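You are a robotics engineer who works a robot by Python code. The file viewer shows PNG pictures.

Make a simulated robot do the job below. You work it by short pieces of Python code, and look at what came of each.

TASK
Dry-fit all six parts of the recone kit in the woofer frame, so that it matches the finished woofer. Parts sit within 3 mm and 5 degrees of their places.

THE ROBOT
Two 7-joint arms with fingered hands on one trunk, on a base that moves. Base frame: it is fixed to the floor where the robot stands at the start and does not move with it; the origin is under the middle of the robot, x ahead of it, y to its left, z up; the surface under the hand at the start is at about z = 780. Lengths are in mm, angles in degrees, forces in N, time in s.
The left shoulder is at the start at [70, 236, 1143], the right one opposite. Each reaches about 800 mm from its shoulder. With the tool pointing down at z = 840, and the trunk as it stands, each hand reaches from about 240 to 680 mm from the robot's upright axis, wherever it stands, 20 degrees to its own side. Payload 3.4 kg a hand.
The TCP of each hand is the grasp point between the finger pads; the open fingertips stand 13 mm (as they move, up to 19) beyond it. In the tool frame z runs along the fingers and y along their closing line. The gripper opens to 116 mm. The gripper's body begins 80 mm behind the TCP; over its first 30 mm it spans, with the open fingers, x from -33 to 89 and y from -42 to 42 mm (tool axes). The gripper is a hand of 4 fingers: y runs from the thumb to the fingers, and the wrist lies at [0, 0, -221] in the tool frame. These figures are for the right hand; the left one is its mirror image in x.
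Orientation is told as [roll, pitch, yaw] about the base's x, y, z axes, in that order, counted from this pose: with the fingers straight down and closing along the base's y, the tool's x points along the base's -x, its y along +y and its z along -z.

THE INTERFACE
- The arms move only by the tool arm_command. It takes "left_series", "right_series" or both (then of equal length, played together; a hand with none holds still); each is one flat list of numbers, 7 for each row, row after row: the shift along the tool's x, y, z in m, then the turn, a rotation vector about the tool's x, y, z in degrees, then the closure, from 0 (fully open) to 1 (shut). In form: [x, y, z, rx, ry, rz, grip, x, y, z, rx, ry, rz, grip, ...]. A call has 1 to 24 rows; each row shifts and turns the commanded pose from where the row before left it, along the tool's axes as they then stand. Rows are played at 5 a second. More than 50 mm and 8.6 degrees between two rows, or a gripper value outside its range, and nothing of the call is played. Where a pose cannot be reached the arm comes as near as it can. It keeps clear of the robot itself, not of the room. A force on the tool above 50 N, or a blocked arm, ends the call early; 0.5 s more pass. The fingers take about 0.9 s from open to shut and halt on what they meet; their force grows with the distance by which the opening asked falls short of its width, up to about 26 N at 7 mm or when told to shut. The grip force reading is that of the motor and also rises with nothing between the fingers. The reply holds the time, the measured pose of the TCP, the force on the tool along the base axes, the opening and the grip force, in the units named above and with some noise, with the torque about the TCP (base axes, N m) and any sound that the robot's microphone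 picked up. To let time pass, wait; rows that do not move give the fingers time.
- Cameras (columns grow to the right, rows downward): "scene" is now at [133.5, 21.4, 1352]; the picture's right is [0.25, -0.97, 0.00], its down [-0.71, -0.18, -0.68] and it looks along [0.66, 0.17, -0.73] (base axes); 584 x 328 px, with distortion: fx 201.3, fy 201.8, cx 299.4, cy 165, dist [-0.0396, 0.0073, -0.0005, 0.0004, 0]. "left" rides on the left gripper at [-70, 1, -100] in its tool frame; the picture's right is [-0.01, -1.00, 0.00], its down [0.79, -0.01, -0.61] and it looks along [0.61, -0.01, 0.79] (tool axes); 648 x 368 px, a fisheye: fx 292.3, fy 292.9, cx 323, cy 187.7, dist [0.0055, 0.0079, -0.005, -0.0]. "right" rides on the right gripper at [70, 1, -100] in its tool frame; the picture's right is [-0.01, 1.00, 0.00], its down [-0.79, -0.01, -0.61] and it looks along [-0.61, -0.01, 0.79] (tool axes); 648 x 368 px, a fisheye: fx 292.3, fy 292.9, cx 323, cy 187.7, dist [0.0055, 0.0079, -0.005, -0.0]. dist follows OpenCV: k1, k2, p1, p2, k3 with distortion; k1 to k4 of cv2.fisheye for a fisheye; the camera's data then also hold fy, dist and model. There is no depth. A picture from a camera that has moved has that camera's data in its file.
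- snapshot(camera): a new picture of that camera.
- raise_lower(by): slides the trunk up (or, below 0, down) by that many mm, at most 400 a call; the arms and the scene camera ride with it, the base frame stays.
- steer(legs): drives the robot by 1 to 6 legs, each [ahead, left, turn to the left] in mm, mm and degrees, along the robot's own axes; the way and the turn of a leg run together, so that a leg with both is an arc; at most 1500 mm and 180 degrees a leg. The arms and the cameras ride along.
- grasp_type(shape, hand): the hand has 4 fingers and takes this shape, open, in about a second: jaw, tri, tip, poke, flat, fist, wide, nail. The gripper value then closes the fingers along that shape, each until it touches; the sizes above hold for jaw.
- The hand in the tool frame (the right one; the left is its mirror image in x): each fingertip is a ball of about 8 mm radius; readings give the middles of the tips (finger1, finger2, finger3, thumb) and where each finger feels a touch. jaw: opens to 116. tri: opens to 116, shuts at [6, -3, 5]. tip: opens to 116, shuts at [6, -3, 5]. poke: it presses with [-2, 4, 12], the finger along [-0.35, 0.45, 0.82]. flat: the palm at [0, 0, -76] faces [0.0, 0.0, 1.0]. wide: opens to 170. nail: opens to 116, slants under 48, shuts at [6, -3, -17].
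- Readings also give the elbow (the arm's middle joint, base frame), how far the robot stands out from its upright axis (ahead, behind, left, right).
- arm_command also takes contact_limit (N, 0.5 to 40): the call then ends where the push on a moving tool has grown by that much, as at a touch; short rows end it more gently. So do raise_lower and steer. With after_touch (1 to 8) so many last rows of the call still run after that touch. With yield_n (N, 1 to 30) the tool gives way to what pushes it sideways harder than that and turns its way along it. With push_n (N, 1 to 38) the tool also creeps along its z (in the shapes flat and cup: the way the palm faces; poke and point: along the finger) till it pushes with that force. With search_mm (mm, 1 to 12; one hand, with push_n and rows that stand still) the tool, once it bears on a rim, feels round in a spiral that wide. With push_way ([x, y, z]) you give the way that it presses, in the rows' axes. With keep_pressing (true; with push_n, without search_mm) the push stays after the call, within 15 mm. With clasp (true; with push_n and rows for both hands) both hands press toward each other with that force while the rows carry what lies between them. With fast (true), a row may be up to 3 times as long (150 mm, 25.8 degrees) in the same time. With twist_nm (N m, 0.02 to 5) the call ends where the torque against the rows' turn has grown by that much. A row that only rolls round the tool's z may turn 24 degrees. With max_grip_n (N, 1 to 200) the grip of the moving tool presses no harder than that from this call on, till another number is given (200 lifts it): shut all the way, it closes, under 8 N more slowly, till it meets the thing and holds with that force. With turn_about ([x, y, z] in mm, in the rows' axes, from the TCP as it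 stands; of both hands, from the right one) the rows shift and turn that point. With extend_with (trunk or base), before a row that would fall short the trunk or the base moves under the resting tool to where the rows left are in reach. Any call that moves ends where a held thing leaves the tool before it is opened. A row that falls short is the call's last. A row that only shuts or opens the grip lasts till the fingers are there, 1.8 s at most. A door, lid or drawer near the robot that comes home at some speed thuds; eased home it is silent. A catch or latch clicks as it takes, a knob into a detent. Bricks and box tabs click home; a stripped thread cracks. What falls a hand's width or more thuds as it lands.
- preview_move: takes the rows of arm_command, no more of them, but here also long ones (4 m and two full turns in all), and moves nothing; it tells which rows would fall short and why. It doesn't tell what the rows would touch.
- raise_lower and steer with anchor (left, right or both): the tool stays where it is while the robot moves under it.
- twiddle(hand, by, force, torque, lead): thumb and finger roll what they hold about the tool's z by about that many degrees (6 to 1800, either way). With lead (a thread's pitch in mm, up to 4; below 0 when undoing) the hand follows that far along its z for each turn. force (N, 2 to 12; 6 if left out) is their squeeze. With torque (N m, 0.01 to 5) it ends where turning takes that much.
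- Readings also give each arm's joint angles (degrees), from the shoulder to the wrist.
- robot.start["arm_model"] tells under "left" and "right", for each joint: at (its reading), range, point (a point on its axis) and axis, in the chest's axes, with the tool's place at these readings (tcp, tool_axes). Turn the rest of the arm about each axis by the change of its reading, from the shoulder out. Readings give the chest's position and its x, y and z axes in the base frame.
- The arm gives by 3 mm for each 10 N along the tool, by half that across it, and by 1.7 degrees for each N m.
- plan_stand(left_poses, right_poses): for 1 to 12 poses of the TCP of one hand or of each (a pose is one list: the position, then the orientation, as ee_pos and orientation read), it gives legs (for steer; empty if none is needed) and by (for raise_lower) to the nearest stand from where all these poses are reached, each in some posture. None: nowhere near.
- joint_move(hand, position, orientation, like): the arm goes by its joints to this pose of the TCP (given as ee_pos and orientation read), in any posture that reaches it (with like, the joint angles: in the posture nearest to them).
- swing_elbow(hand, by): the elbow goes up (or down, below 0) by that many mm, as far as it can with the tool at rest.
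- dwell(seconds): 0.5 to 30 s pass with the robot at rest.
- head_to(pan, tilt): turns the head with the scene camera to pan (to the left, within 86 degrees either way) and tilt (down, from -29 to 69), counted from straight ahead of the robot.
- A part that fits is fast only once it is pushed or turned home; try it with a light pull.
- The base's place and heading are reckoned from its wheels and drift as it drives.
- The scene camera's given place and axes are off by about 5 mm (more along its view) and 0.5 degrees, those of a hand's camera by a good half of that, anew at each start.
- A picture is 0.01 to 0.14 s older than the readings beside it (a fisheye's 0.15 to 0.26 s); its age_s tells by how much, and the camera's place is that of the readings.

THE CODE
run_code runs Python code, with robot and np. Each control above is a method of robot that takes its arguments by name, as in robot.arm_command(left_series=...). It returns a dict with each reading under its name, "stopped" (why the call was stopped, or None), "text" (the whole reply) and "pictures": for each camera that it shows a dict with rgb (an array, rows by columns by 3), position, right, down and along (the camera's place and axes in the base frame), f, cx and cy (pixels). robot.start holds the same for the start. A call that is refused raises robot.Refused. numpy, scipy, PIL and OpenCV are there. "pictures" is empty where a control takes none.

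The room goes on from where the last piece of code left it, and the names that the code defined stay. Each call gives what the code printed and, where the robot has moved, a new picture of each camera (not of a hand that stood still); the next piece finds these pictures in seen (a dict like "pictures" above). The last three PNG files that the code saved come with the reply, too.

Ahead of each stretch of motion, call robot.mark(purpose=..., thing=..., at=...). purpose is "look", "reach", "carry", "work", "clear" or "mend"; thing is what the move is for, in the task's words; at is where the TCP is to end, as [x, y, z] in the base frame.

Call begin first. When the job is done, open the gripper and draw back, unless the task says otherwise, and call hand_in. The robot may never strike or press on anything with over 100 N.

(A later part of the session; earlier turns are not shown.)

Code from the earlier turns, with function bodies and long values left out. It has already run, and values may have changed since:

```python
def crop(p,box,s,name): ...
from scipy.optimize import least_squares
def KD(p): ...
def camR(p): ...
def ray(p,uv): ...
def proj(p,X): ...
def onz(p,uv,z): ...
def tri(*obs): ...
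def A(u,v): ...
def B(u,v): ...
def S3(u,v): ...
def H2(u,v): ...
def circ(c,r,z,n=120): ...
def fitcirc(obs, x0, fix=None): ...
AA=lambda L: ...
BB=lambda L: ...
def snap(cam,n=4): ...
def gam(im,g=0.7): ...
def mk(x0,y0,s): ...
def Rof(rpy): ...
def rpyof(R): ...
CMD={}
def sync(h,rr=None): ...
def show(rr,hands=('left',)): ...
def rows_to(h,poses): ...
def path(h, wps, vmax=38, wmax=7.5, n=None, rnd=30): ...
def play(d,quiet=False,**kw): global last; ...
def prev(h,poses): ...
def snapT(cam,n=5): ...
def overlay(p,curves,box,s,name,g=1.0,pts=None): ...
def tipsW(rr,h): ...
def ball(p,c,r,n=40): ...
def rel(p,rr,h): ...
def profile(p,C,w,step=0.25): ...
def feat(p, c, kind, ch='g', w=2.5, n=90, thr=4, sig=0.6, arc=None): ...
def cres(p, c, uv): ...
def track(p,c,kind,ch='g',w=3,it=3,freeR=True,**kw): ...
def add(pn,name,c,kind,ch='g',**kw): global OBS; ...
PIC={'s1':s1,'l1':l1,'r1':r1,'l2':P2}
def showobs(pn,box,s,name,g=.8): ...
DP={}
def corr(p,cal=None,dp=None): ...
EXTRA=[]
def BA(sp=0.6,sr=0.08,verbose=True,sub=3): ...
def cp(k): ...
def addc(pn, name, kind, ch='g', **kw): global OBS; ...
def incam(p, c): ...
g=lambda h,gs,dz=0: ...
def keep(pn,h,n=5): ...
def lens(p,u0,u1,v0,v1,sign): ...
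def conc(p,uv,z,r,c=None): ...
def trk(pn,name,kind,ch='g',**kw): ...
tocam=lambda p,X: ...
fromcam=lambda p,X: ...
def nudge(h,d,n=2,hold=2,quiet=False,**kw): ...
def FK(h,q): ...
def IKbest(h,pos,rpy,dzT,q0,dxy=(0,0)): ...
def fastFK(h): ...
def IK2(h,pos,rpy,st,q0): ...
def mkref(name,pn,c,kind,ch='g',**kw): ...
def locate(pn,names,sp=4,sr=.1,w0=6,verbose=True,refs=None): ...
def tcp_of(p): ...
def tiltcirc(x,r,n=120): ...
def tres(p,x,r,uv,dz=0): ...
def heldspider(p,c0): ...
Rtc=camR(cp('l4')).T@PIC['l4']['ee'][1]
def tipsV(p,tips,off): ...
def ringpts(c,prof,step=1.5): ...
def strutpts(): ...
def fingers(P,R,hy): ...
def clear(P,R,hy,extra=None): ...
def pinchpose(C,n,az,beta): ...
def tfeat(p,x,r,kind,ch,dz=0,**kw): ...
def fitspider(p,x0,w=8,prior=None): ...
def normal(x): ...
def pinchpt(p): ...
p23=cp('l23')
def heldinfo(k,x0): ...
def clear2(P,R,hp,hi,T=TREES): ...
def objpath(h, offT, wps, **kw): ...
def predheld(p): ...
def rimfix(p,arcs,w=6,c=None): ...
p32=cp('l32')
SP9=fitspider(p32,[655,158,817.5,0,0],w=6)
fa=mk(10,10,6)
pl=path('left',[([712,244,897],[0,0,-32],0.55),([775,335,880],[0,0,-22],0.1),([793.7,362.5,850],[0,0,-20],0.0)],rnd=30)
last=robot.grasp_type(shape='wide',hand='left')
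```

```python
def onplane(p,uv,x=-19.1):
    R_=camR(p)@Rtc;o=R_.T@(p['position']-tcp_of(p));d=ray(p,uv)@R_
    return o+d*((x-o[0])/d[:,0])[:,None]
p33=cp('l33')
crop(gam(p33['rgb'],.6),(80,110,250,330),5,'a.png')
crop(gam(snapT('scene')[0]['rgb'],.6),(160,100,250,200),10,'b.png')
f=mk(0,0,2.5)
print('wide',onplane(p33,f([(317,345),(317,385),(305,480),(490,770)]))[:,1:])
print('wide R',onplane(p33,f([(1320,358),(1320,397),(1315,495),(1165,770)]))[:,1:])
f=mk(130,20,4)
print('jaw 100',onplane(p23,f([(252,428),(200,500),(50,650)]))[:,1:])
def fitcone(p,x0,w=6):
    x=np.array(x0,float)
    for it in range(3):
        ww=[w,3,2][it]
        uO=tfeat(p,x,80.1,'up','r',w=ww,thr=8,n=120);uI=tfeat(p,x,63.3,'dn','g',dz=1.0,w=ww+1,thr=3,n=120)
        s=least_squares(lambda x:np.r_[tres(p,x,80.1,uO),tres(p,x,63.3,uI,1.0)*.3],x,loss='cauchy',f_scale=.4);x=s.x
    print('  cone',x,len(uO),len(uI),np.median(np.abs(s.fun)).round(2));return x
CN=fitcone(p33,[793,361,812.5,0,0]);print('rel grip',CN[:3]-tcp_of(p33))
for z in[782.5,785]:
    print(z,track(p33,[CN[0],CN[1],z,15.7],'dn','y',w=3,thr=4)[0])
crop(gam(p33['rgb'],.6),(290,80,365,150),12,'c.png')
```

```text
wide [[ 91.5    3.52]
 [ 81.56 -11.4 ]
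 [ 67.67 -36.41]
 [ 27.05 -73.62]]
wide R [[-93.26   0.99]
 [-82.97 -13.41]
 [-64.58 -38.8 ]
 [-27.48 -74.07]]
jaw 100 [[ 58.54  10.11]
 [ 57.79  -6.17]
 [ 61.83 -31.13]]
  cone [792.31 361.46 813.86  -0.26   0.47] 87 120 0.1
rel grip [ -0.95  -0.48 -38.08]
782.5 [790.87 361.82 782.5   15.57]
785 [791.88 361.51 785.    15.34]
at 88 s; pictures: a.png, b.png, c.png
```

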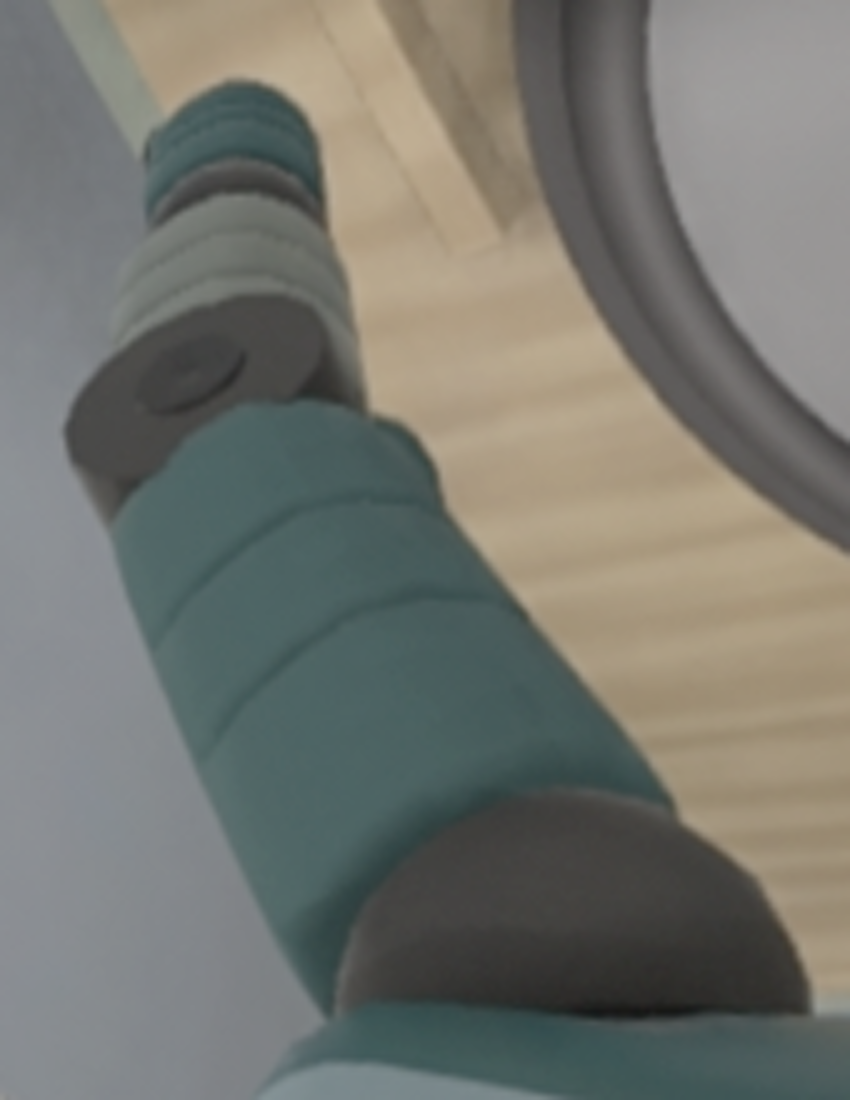

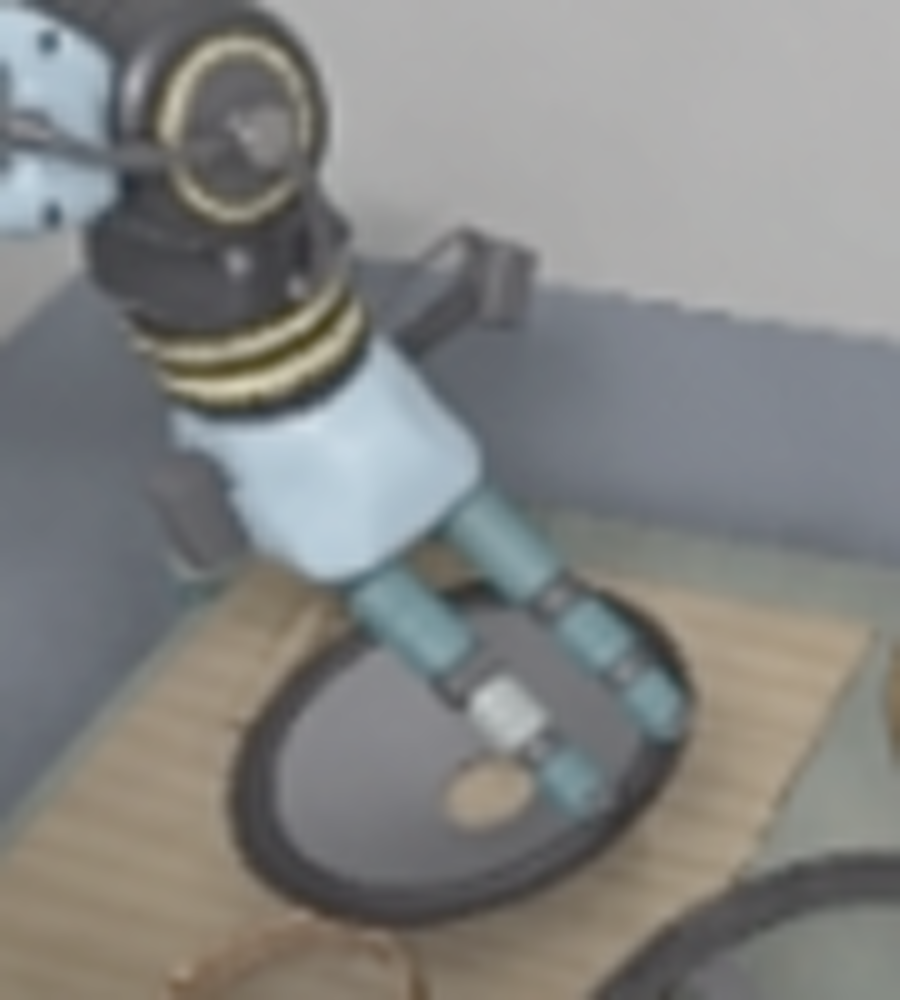

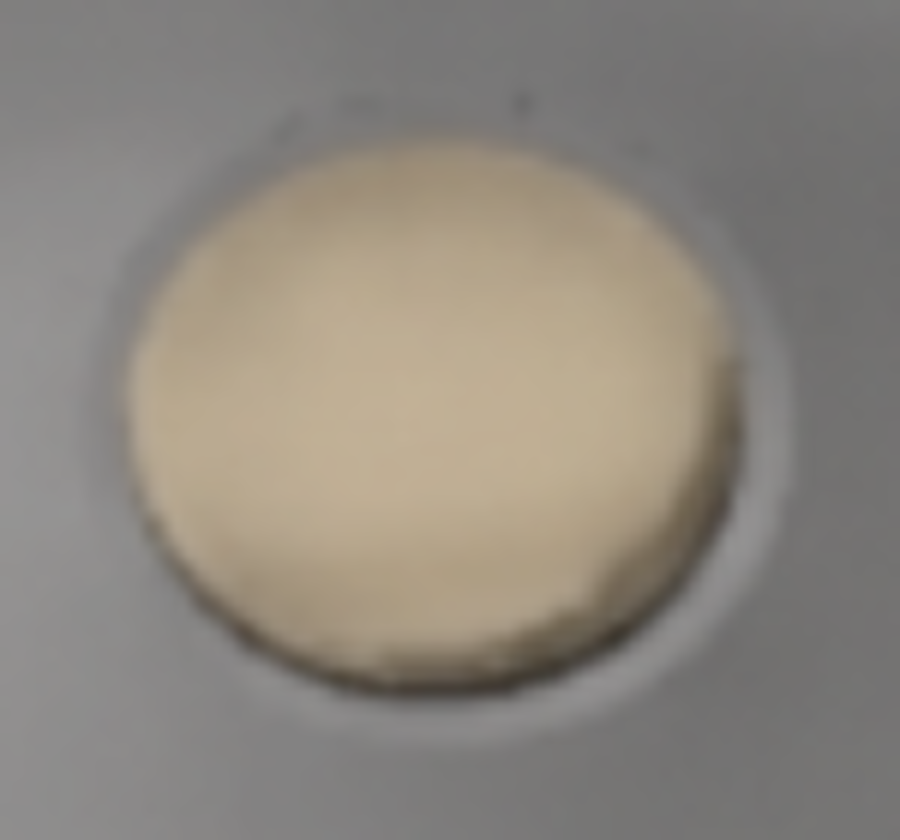

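```python
sync('left');CMD['left']['g']=0.
d=CN[:3]-tcp_of(p33)
# ball centres about 5 mm above the grip point at this width; aim them 1.5 mm under the flange's middle
dz=d[2]-0.8-1.5-5.0
p=CMD['left']['p']+[d[0],d[1],dz];print(p)
pl=path('left',[(p,None,0.025)],n=6);prev('left',pl)
play({'left':pl+[pl[-1]]*3},contact_limit=2.5)
keep('l34','left');p34=cp('l34');CN=fitcone(p34,CN)
T=tipsV(p34,last['left_fingertips'],[0,0,4.5]);print(np.c_[np.linalg.norm(T[:,:2]-CN[:2],axis=1),T[:,2]-CN[2]],'rel grip',CN[:3]-tcp_of(p34))
overlay(p34,[tiltcirc(CN,80.1)]+[ball(p34,c,8,40) for c in T],(60,0,590,320),3,'a.png',.6)
```

```text
[792.85 364.02 804.22]
every row is in reach
left fingertips at the last pose, as now bent (base frame): [[842.0, 442.0, 816.0], [807.0, 457.0, 818.0], [744.0, 281.0, 818.0], [780.0, 268.0, 818.0]]
t 90.7 stopped: None
   left_ee_pos: [792.9, 362.4, 804.4]
   left_orientation: [-0.1, 0.0, -19.8]
   left_wrist_force: [0.0, 0.3, 0.3]
   left_mean force: [0.29, 0.05, -0.13]
   left_wrist_torque: [0.0, -0.03, 0.0]
   left_width: 166.5
   left_grasp_force: 0.1
   left_shape: wide
   left_fingertips: [[-18.9, 91.5, -11.3], [19.5, 90.1, -10.7], [19.7, -90.0, -11.7], [-18.8, -91.8, -13.1]]
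   left_joint angles: [-62.9, 125.4, 24.1, 79.1, -61.3, 53.0, -99.1]
   left_elbow: [539.6, 384.2, 1198.2]
   left joints allow a turn about the tool's z of: [70.0, -290.0]
left measured-commanded [ 0.05 -1.62  0.18]
  cone [793.04 361.67 812.38  -0.07   0.6 ] 66 120 0.14
[[93.23 -2.08]
 [91.85 -2.56]
 [92.33 -1.36]
 [94.04 -0.08]] rel grip [-0.19  0.37  8.72]
at 91 s; pictures: scene, left, a.png
```

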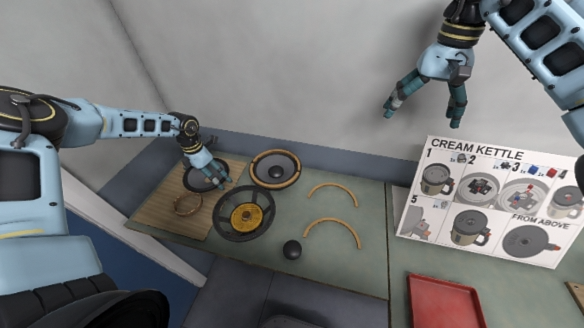

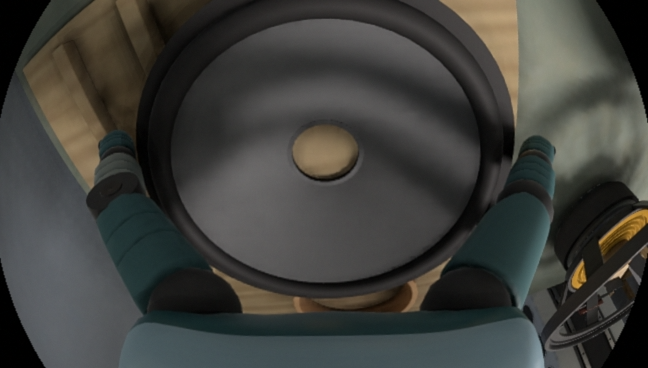

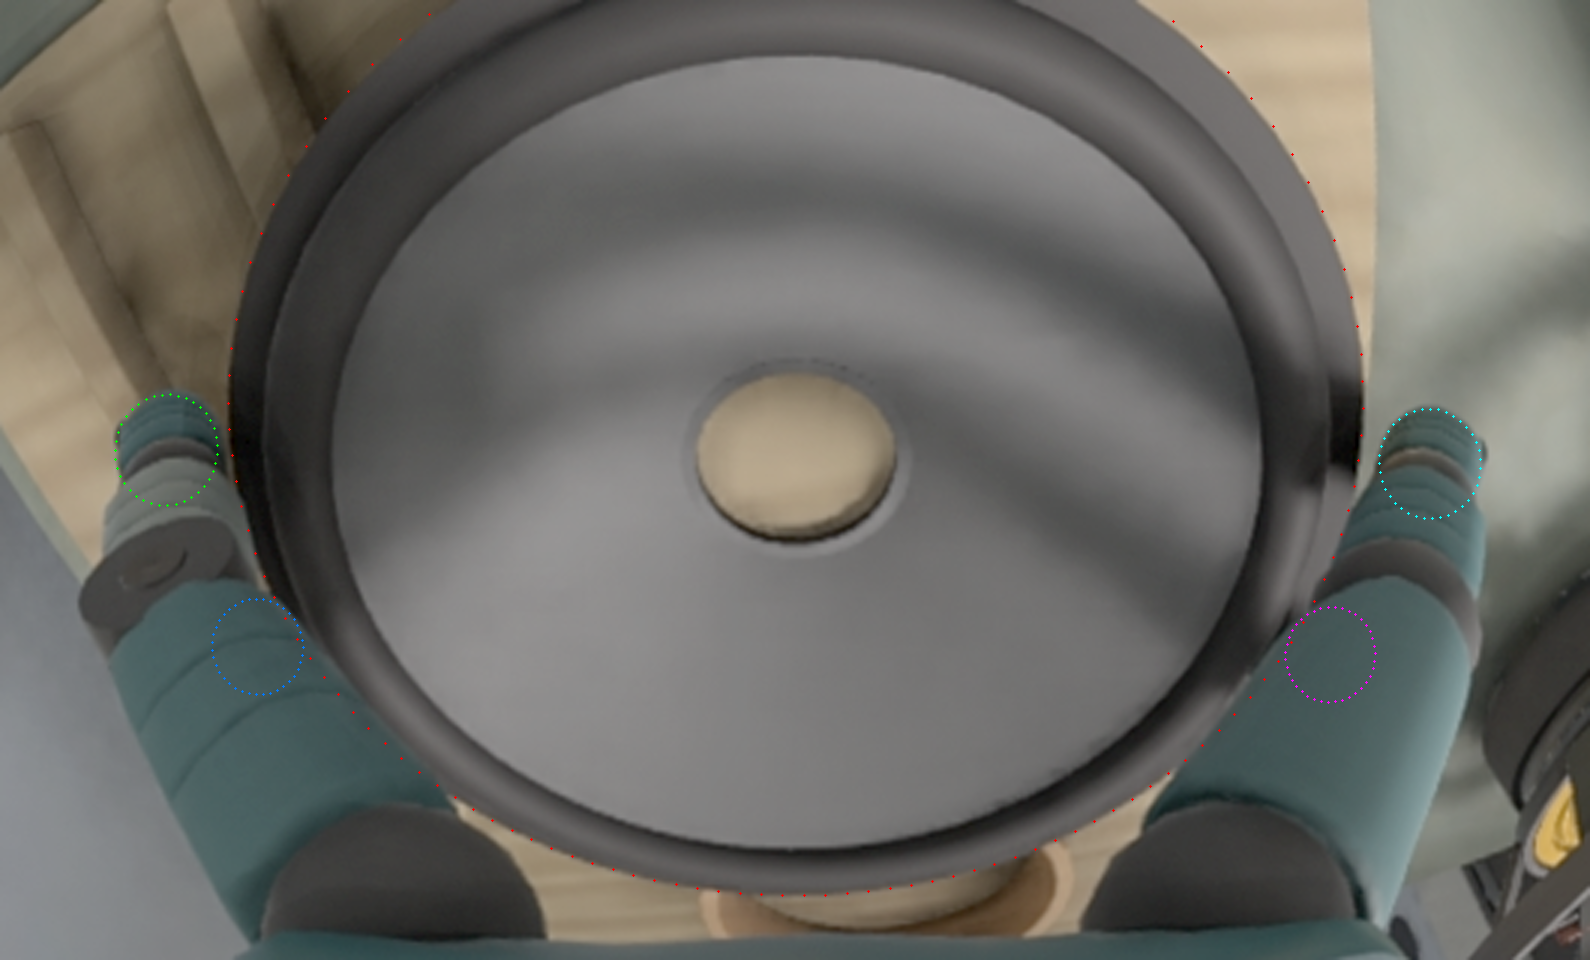

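```python
p=CMD['left']['p'].copy();R=CMD['left']['R'].copy()
play({'left':[(p+[0,0.2,0.7],R,0.06),(p+[0,0.3,1.5],R,0.11)]},max_grip_n=3)
keep('l35','left',3);p35=cp('l35');CN5=fitcone(p35,CN)
T=tipsV(p35,last['left_fingertips'],[0,0,4.5]);print(np.c_[np.linalg.norm(T[:,:2]-CN5[:2],axis=1),T[:,2]-CN5[2]],'rel grip',CN5[:3]-tcp_of(p35))
```

```text
t 96.3 stopped: None
   left_ee_pos: [793.4, 363.4, 806.6]
   left_orientation: [-0.1, 0.0, -19.8]
   left_wrist_force: [0.7, 0.3, 1.5]
   left_wrist_torque: [0.0, 0.0, -0.04]
   left_width: 160.8
   left_grasp_force: 3.0
   left_shape: wide
   left_fingertips: [[-19.2, 85.7, -6.7], [19.5, 85.8, -8.1], [19.0, -87.3, -8.7], [-19.3, -89.2, -8.6]]
   left_touch: [[-17.2, 75.6, -11.5], [17.2, 76.7, -10.9], [17.0, -78.9, -11.2], -]
   left_joint angles: [-62.4, 125.4, 24.0, 79.2, -61.4, 53.4, -99.1]
   left_elbow: [538.7, 384.6, 1200.7]
   left joints allow a turn about the tool's z of: [70.0, -290.0]
left measured-commanded [ 0.55 -0.92  0.88]
  cone [792.27 360.76 812.52   0.03   0.63] 73 120 0.14
[[89.1  -3.46]
 [89.25 -1.9 ]
 [88.07 -1.33]
 [90.   -1.59]] rel grip [-0.45 -1.22  5.59]
at 96 s; pictures: scene, left
```

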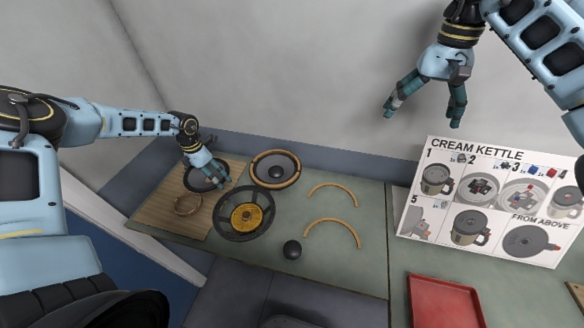

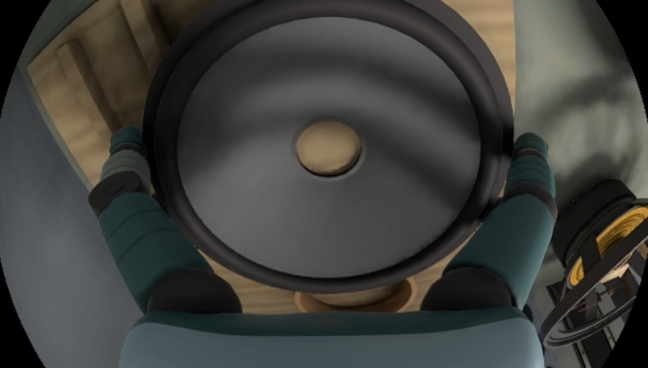

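```python
robot.mark(purpose="carry",thing="cone",at=[658,164,856])
nudge('left',[0,0,6],n=2,hold=3)
keep('l36','left',3);p36=cp('l36');CN6=fitcone(p36,CN5+[0,0,6,0,0])
T=tipsV(p36,last['left_fingertips'],[0,0,4.5]);print(np.c_[np.linalg.norm(T[:,:2]-CN6[:2],axis=1),T[:,2]-CN6[2]],'rel grip',CN6[:3]-tcp_of(p36))
```

```text
t 98.2 stopped: None
   left_ee_pos: [793.2, 363.7, 811.9]
   left_orientation: [-0.1, 0.0, -19.8]
   left_wrist_force: [-0.8, 1.2, 3.1]
   left_mean force: [-0.14, 0.06, 1.11]
   left_wrist_torque: [-0.04, 0.0, 0.01]
   left_width: 155.4
   left_grasp_force: 3.0
   left_shape: wide
   left_fingertips: [[-19.2, 83.5, -5.2], [18.8, 83.1, -6.4], [18.7, -84.5, -8.1], [-19.2, -86.0, -8.2]]
   left_touch: [[-16.8, 73.4, -9.6], [16.7, 72.9, -10.8], [17.6, -82.0, -1.1], -]
   left_joint angles: [-61.2, 125.0, 23.8, 79.6, -61.5, 54.2, -99.2]
   left_elbow: [537.9, 386.2, 1202.5]
   left joints allow a turn about the tool's z of: [70.0, -290.0]
left measured-commanded [ 0.35 -0.62  0.18]
  cone [791.98 357.29 817.33   5.31  -1.63] 26 80 0.17
[[89.16 -4.88]
 [88.94 -3.61]
 [83.07 -1.72]
 [84.38 -1.7 ]] rel grip [-0.69 -3.68  5.45]
at 98 s; pictures: scene, left
```

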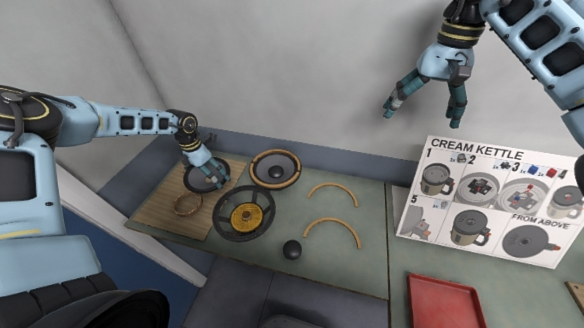

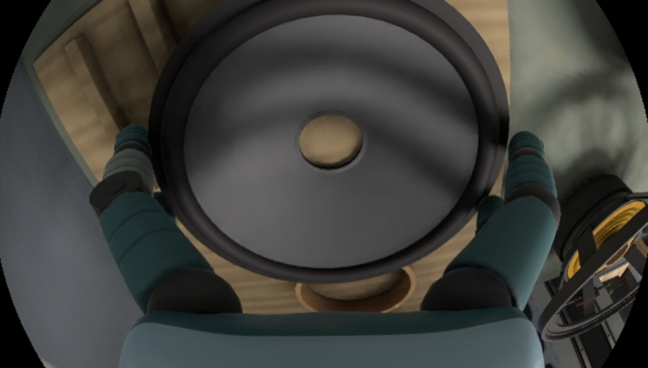

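```python
robot.mark(purpose="mend",thing="cone",at=[793,363,812])
play({'left':g('left',[0.0,0.0,0.0,0.0,0.0])})
keep('l37','left',3);p37=cp('l37');CN7=fitcone(p37,CN5,w=10);CN7=fitcone(p37,CN7)
overlay(p37,[tiltcirc(CN7,80.1)],(60,0,590,320),3,'a.png',.6)
crop(gam(p36['rgb'],.6),(60,0,590,320),3,'b.png')
```

```text
t 99.7 stopped: None
   left_ee_pos: [793.6, 363.2, 812.7]
   left_orientation: [-0.1, 0.0, -19.8]
   left_wrist_force: [-0.5, -0.6, 0.2]
   left_mean force: [-0.02, 0.12, 0.9]
   left_wrist_torque: [0.0, 0.01, -0.02]
   left_width: 169.2
   left_grasp_force: 0.3
   left_shape: wide
   left_fingertips: [[-20.3, 90.5, -10.9], [19.6, 95.8, -14.4], [18.2, -94.4, -13.4], [-19.3, -95.3, -13.8]]
   left_joint angles: [-61.3, 125.0, 23.7, 79.7, -61.6, 54.1, -99.0]
   left_elbow: [537.9, 386.2, 1202.5]
   left joints allow a turn about the tool's z of: [70.0, -290.0]
left measured-commanded [ 0.75 -1.12  0.98]
  cone [793.31 360.02 813.7   -0.     0.46] 91 120 0.16
  cone [793.31 360.02 813.7   -0.     0.46] 91 120 0.16
at 100 s; pictures: scene, left, a.png, b.png
```

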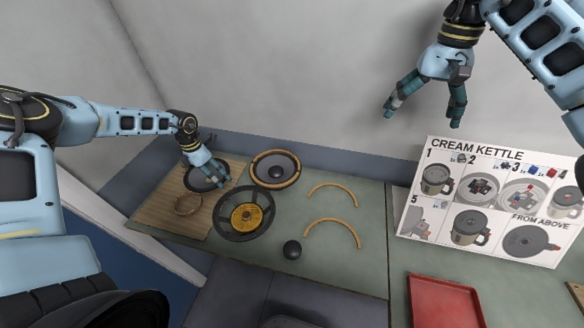

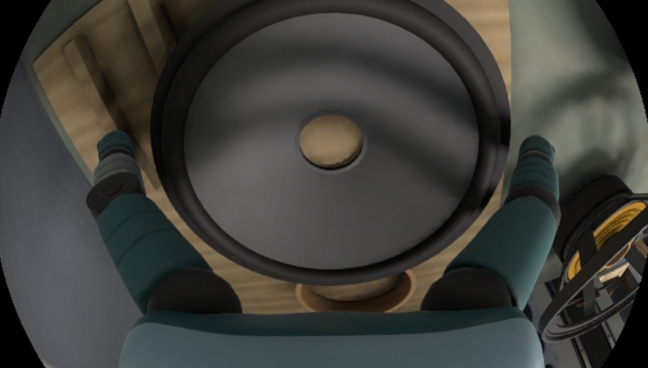

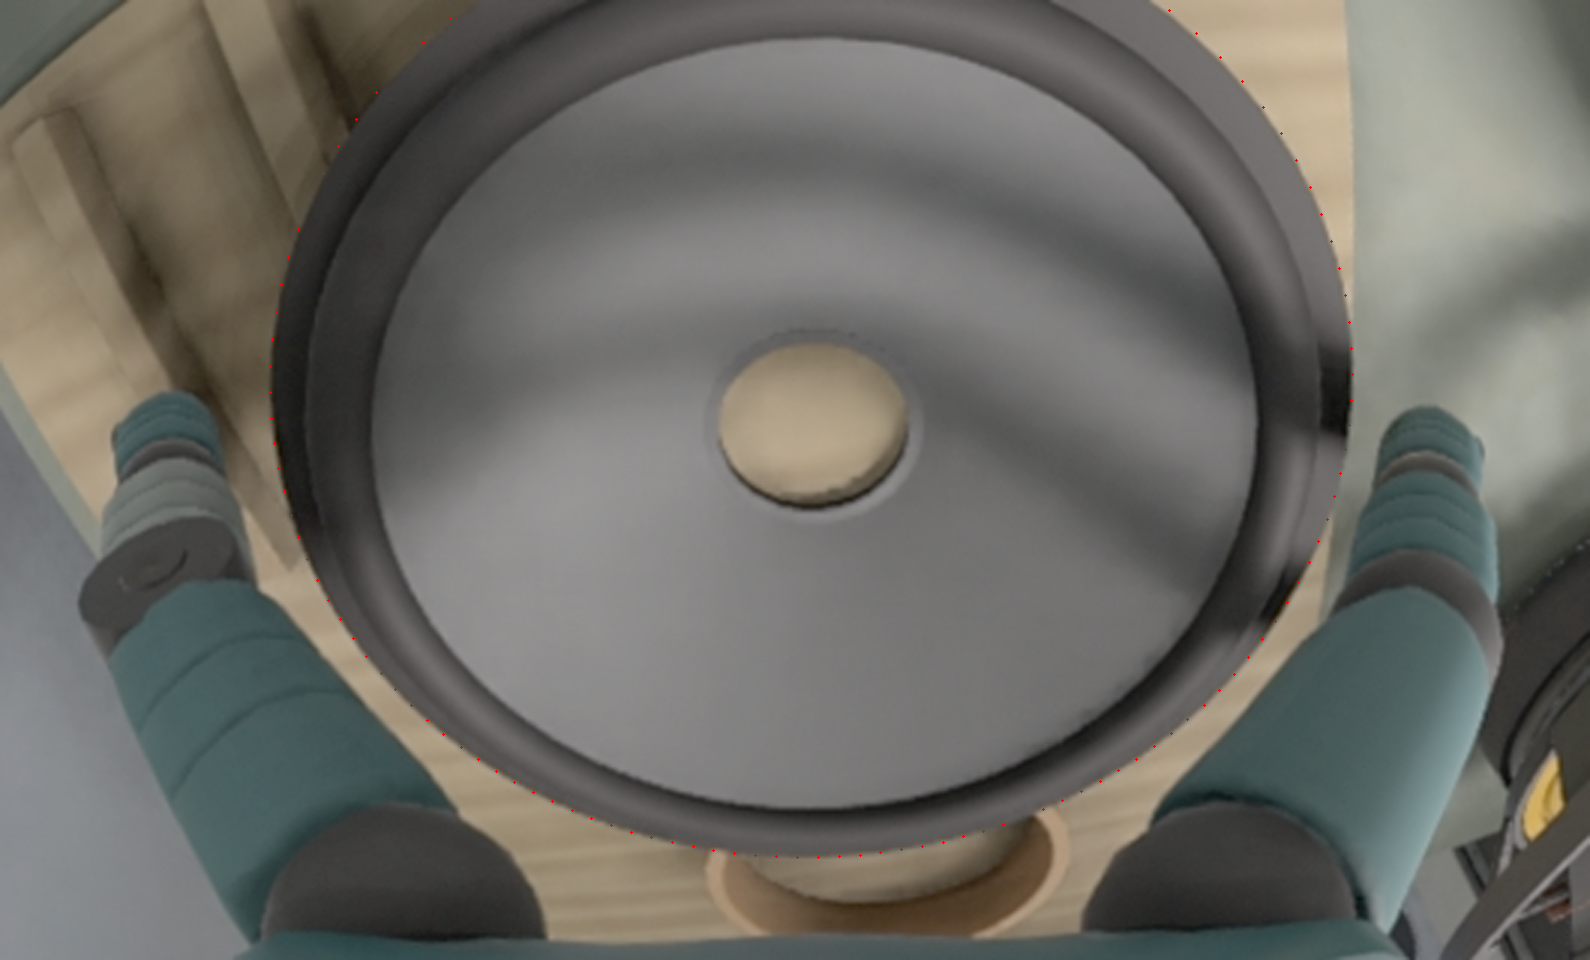

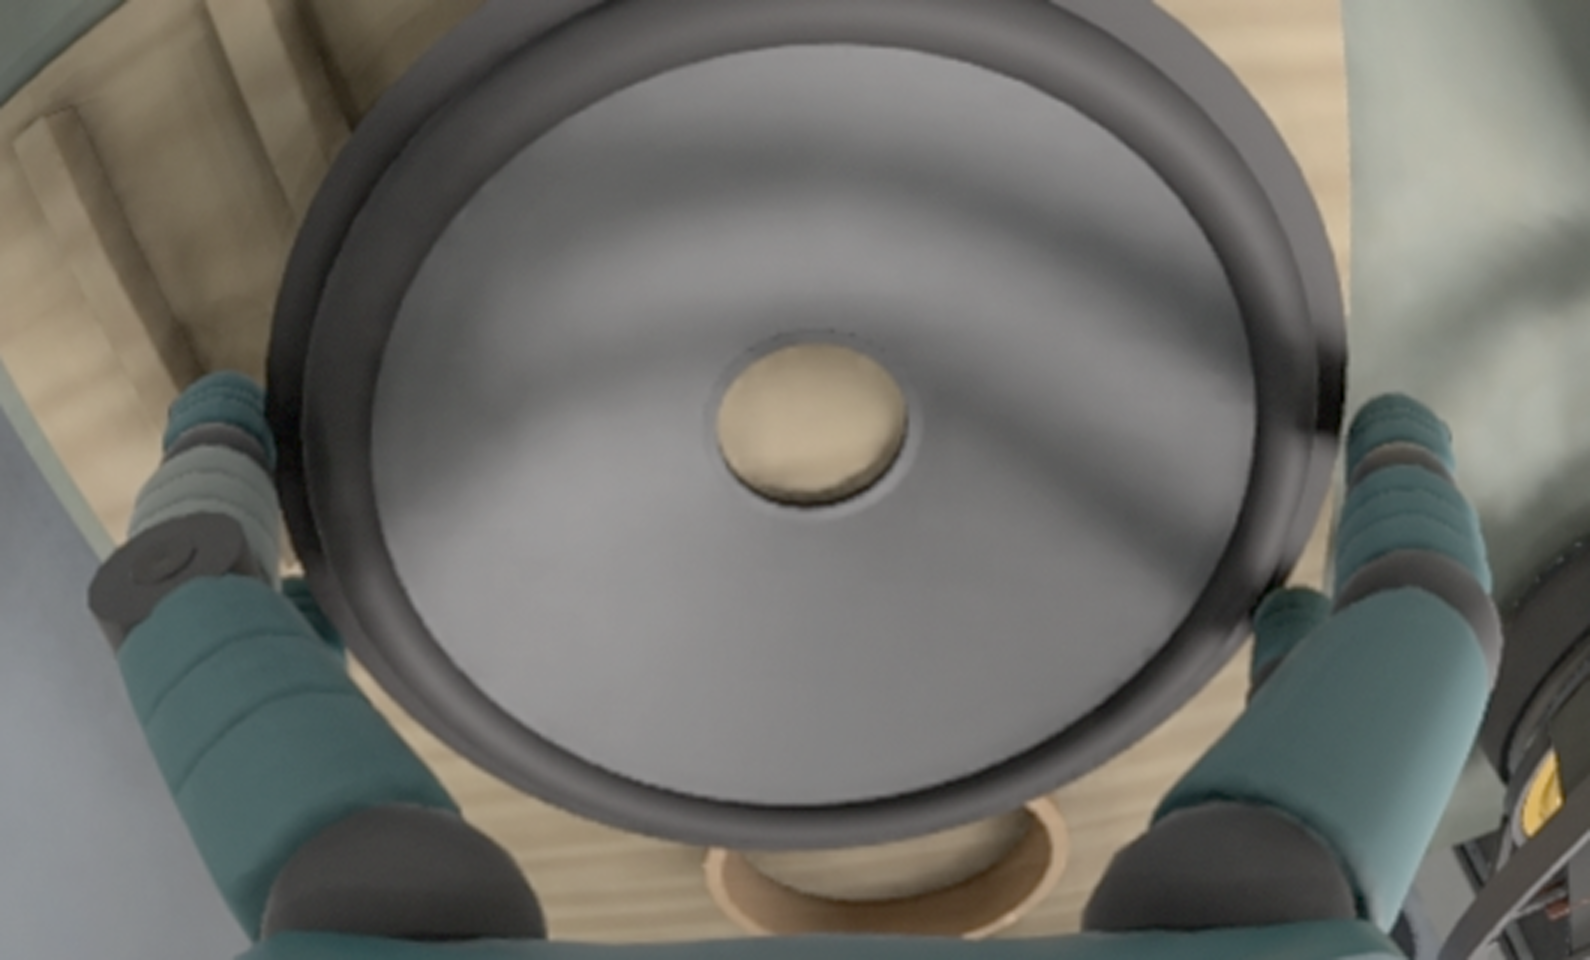

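```python
R37=camR(p37)@Rtc;d=CN7[:3]-tcp_of(p37);print('rel now',d,R37.T@d)
want=R37@np.array([-1.8,-0.6,-6.6]);p=CMD['left']['p']+d-want;R=CMD['left']['R'].copy();print(p-CMD['left']['p'])
pl=path('left',[(p,None,0.0)],n=3)
play({'left':pl+[(p,R,0.10)]},max_grip_n=1.3)
keep('l38','left',3);p38=cp('l38');CN8=fitcone(p38,CN7)
def conerep(p,x):
    R_=camR(p)@Rtc;print('centre in tool',R_.T@(x[:3]-tcp_of(p)),'normal in tool',R_.T@normal(x)*57.3)
conerep(p38,CN8)
```

```text
rel now [ 0.05 -2.79  0.56] [-0.98 -2.61 -0.56]
[-1.46 -1.62 -6.03]
t 101.8 stopped: None
   left_ee_pos: [791.2, 360.9, 806.7]
   left_orientation: [-0.1, -0.1, -19.8]
   left_wrist_force: [-0.5, -0.7, 1.9]
   left_wrist_torque: [-0.03, 0.01, -0.01]
   left_width: 159.2
   left_grasp_force: 1.7
   left_shape: wide
   left_fingertips: [[-20.3, 87.3, -7.3], [19.0, 88.4, -8.2], [19.3, -88.7, -8.3], [-18.8, -87.1, -7.5]]
   left_touch: [[-17.1, 78.5, -11.3], -, [17.1, -78.4, -11.0], [-18.3, -78.0, -10.9]]
   left_joint angles: [-61.9, 125.1, 23.6, 80.0, -61.7, 53.2, -98.8]
   left_elbow: [534.2, 384.8, 1202.2]
   left joints allow a turn about the tool's z of: [70.0, -290.0]
left measured-commanded [-0.19 -1.8   1.01]
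  cone [793.29 358.28 812.95   0.02   0.6 ] 75 120 0.14
centre in tool [-2.22 -0.93 -5.94] normal in tool [ -0.43   0.08 -57.3 ]
at 102 s; pictures: scene, left
```

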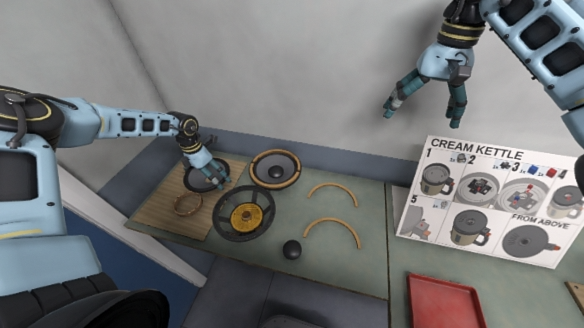

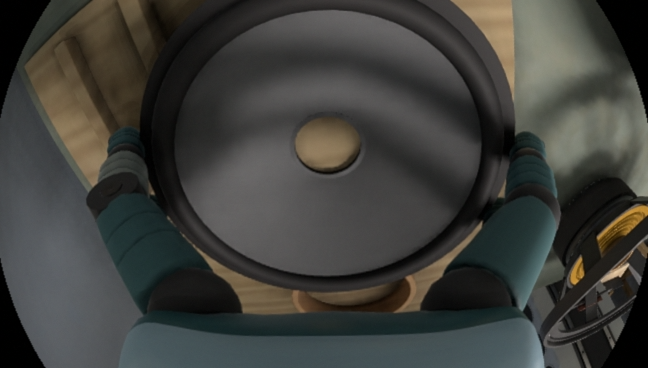

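```python
robot.mark(purpose="carry",thing="cone",at=[658,164,856])
nudge('left',[0,0,5],n=3,hold=2)
keep('l39','left',3);p39=cp('l39');CN9=fitcone(p39,CN8+[0,0,3,0,0],w=8);conerep(p39,CN9)
overlay(p39,[tiltcirc(CN9,80.1)],(60,0,590,320),3,'a.png',.6)
```

```text
t 103.4 stopped: stopped in row 5 (left hand): the held thing left the tool; the commanded pose is now the measured one
   left_ee_pos: [793.3, 362.0, 810.8]
   left_orientation: [-0.1, 0.0, -19.8]
   left_wrist_force: [-0.1, 0.2, 0.0]
   left_mean force: [-0.24, 0.2, 0.21]
   left_wrist_torque: [0.0, 0.0, 0.0]
   left_width: 157.6
   left_grasp_force: 1.6
   left_shape: wide
   left_fingertips: [[-19.0, 85.0, -7.6], [19.5, 88.9, -8.0], [18.9, -86.0, -8.4], [-18.8, -87.1, -7.5]]
   left_touch: [[-16.8, 75.8, -7.3], -, [16.8, -78.3, -6.5], -]
   left_joint angles: [-61.1, 125.0, 23.5, 80.2, -61.7, 53.8, -98.7]
   left_elbow: [533.6, 386.8, 1203.3]
   left joints allow a turn about the tool's z of: [70.0, -290.0]
   stopped in row 5 (left hand): the held thing left the tool; the commanded pose is now the measured one
left measured-commanded [ 1.91 -0.7   0.11]
  cone [794.08 358.44 812.01   0.2    0.3 ] 84 120 0.14
centre in tool [-1.74 -1.81 -1.51] normal in tool [ -0.31  -0.17 -57.3 ]
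at 103 s; pictures: scene, left, a.png
```

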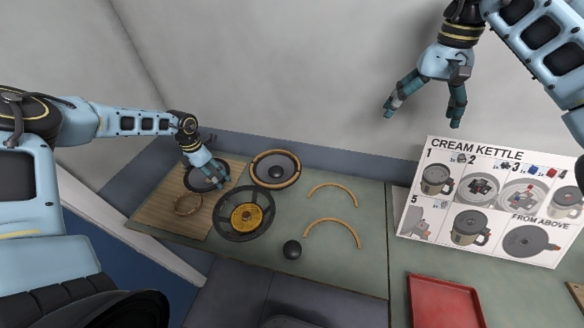

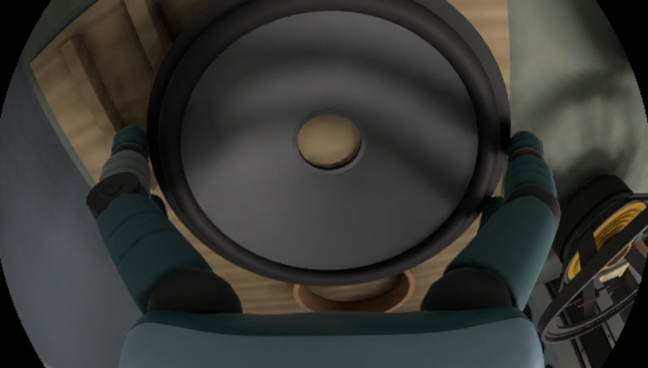

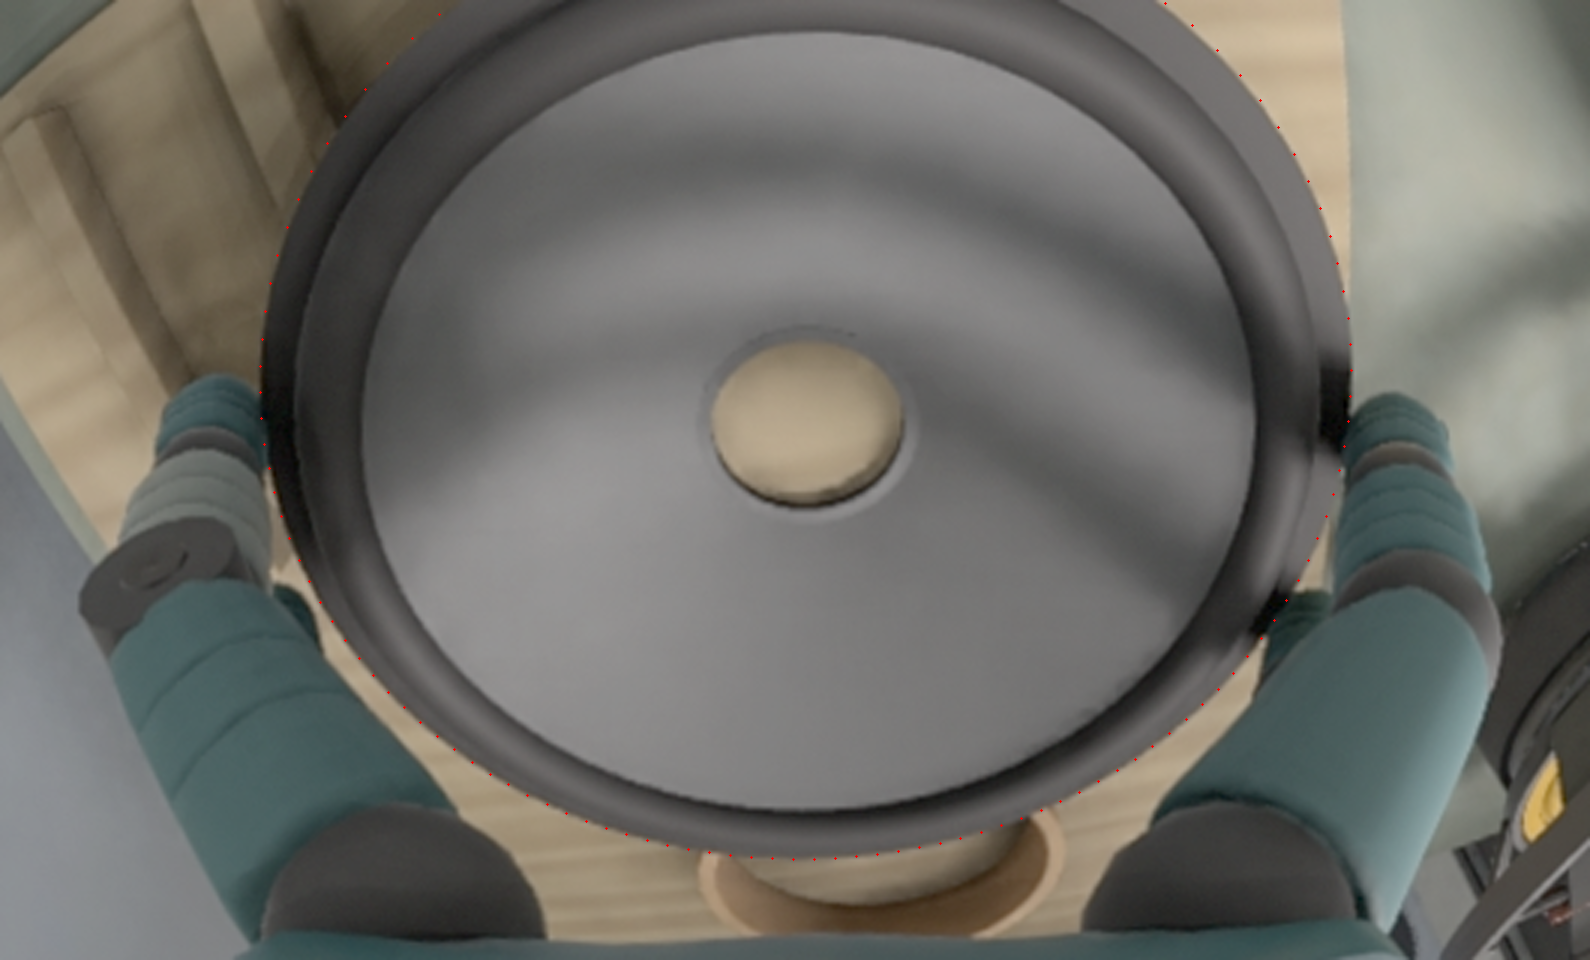

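```python
sync('left');CMD['left']['g']=0.10
nudge('left',[0,0,3.5],n=3,hold=2)
keep('l40','left',3);p40=cp('l40');CN10=fitcone(p40,CN9+[0,0,2,0,0],w=8);conerep(p40,CN10)
overlay(p40,[tiltcirc(CN10,80.1)],(60,0,590,320),3,'a.png',.6)
```

```text
t 104.7 stopped: stopped in row 5 (left hand): the held thing left the tool; the commanded pose is now the measured one
   left_ee_pos: [792.6, 361.3, 813.8]
   left_orientation: [-0.1, 0.0, -19.8]
   left_wrist_force: [-0.1, 0.4, 0.7]
   left_mean force: [0.11, 1.0, 0.0]
   left_wrist_torque: [0.0, -0.02, 0.01]
   left_width: 158.3
   left_grasp_force: 1.3
   left_shape: wide
   left_fingertips: [[-18.5, 84.0, -6.4], [18.5, 86.8, -7.2], [18.6, -84.8, -7.4], [-18.8, -87.1, -7.5]]
   left_joint angles: [-60.7, 125.0, 23.5, 80.2, -61.7, 54.2, -98.6]
   left_elbow: [535.3, 386.6, 1203.8]
   left joints allow a turn about the tool's z of: [70.0, -290.0]
   stopped in row 5 (left hand): the held thing left the tool; the commanded pose is now the measured one
left measured-commanded [-0.7 -0.7 -0.5]
  cone [793.7  358.44 812.19   0.84   0.24] 89 120 0.13
centre in tool [-1.26 -1.68  1.13] normal in tool [ -0.36  -0.8  -57.29]
at 105 s; pictures: scene, a.png
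```

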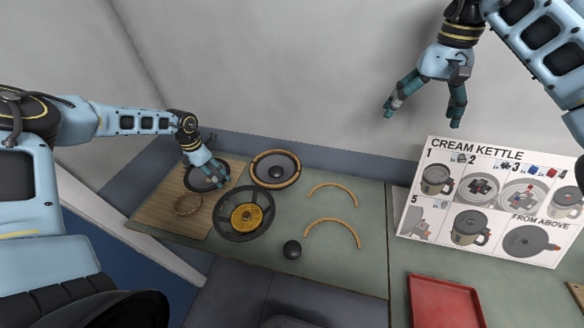

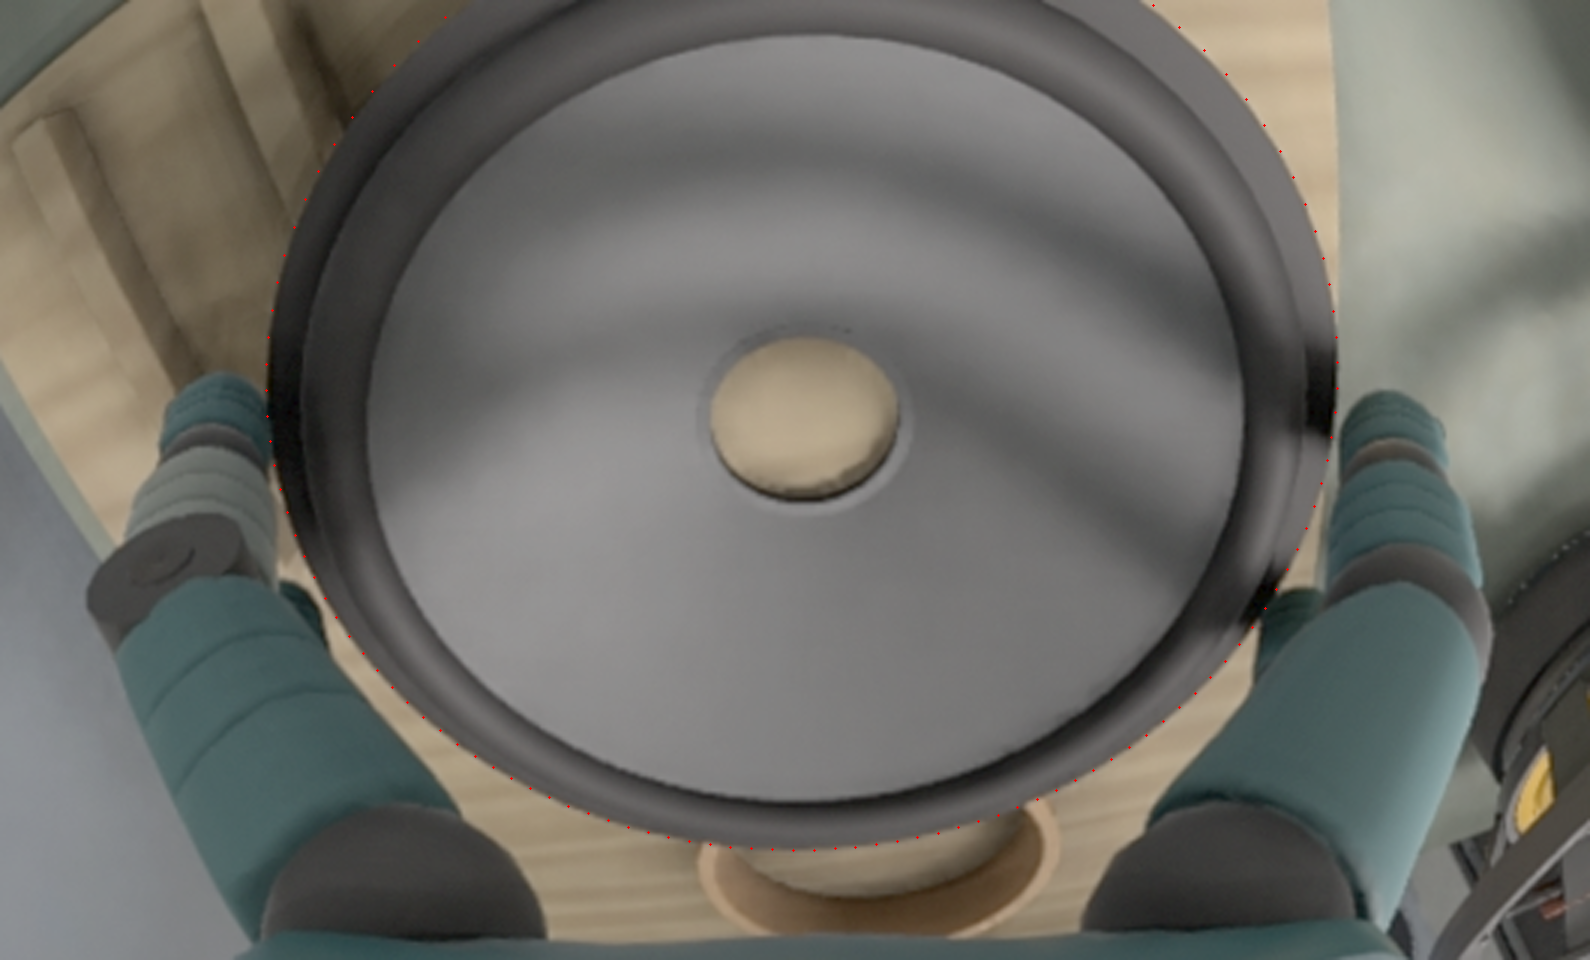

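```python
sync('left');CMD['left']['g']=0.1
robot.mark(purpose="mend",thing="cone",at=[752,418,850])
eoff=PIC['l40']['ee'][0]-tcp_of(p40);print(eoff)
def edgepose(c,az,a,z,lean):
    e=np.array([np.cos(np.radians(az)),np.sin(np.radians(az)),0]);l=np.radians(lean)
    u=e*np.cos(l)-np.array([0,0,np.sin(l)]);up=e*np.sin(l)+np.array([0,0,np.cos(l)]);R=np.c_[np.cross(u,-up),u,-up]
    return np.array(c[:3])+e*a+[0,0,z]-R@[0,0,9.0],R
Pg,Rg=edgepose(CN10,125,69.5,1.0,11.4);print(Pg,rpyof(Rg))
p=CMD['left']['p']
pl=path('left',[(p+[0,0,6],None,0.0),(p+[0,0,30],None,0.0),(Pg+eoff+[0,0,38],rpyof(Rg),0.0)],vmax=25,rnd=10);prev('left',pl)
play({'left':pl},quiet=True,max_grip_n=8)
last=robot.grasp_type(shape='jaw',hand='left');CMD['left']['g']=0.
pl=path('left',[(Pg+eoff+[0,0,14],None,0.74)],n=5)
play({'left':pl+[pl[-1]]*3})
keep('l41','left');p41=cp('l41');CN11=fitcone(p41,CN10,w=8)
def ballsrz(p,x,tips=None):
    T=tipsV(p,last['left_fingertips'] if tips is None else tips,[0,0,4.5]);n=normal(x);d=T-x[:3];z=d@n
    print('balls r,z',np.c_[np.linalg.norm(d-np.outer(z,n),axis=1),z].round(1).tolist());return T
T=ballsrz(p41,CN11)
overlay(p41,[tiltcirc(CN11,80.1)]+[ball(p41,c,8,40) for c in T],(200,0,648,320),3,'a.png',.6)
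```

```text
[-0.49  0.85  0.47]
[752.82 416.83 822.02] [-11.4   0.   35. ]
every row is in reach
left fingertips at the last pose, as now bent (base frame): [[720.0, 497.0, 849.0], [687.0, 478.0, 850.0], [784.0, 340.0, 884.0], [816.0, 360.0, 885.0]]
left measured-commanded [ 1.27  0.32 -0.79]
t 110.5 stopped: None
   left_ee_pos: [752.9, 417.1, 835.2]
   left_orientation: [-11.5, 0.1, 34.9]
   left_wrist_force: [0.6, -0.8, 0.2]
   left_mean force: [-0.01, 0.15, 0.17]
   left_wrist_torque: [0.01, 0.0, -0.01]
   left_width: 29.5
   left_grasp_force: 0.1
   left_shape: jaw
   left_fingertips: [[-19.0, 22.2, 3.4], [19.4, 21.7, 3.8], [19.4, -23.0, 4.6], [-18.4, -22.7, 4.6]]
   left_joint angles: [-37.4, 106.6, 7.6, 85.3, -61.1, 54.6, -58.7]
   left_elbow: [451.6, 434.6, 1192.9]
   left joints allow a turn about the tool's z of: [110.0, -270.0]
left measured-commanded [ 0.57 -0.58 -1.29]
  cone [795.63 357.46 812.59  -0.53  -0.  ] 55 91 0.14
balls r,z [[91.9, 11.3], [91.8, 10.9], [49.8, 18.7], [49.0, 18.7]]
at 110 s; pictures: scene, left, a.png
```

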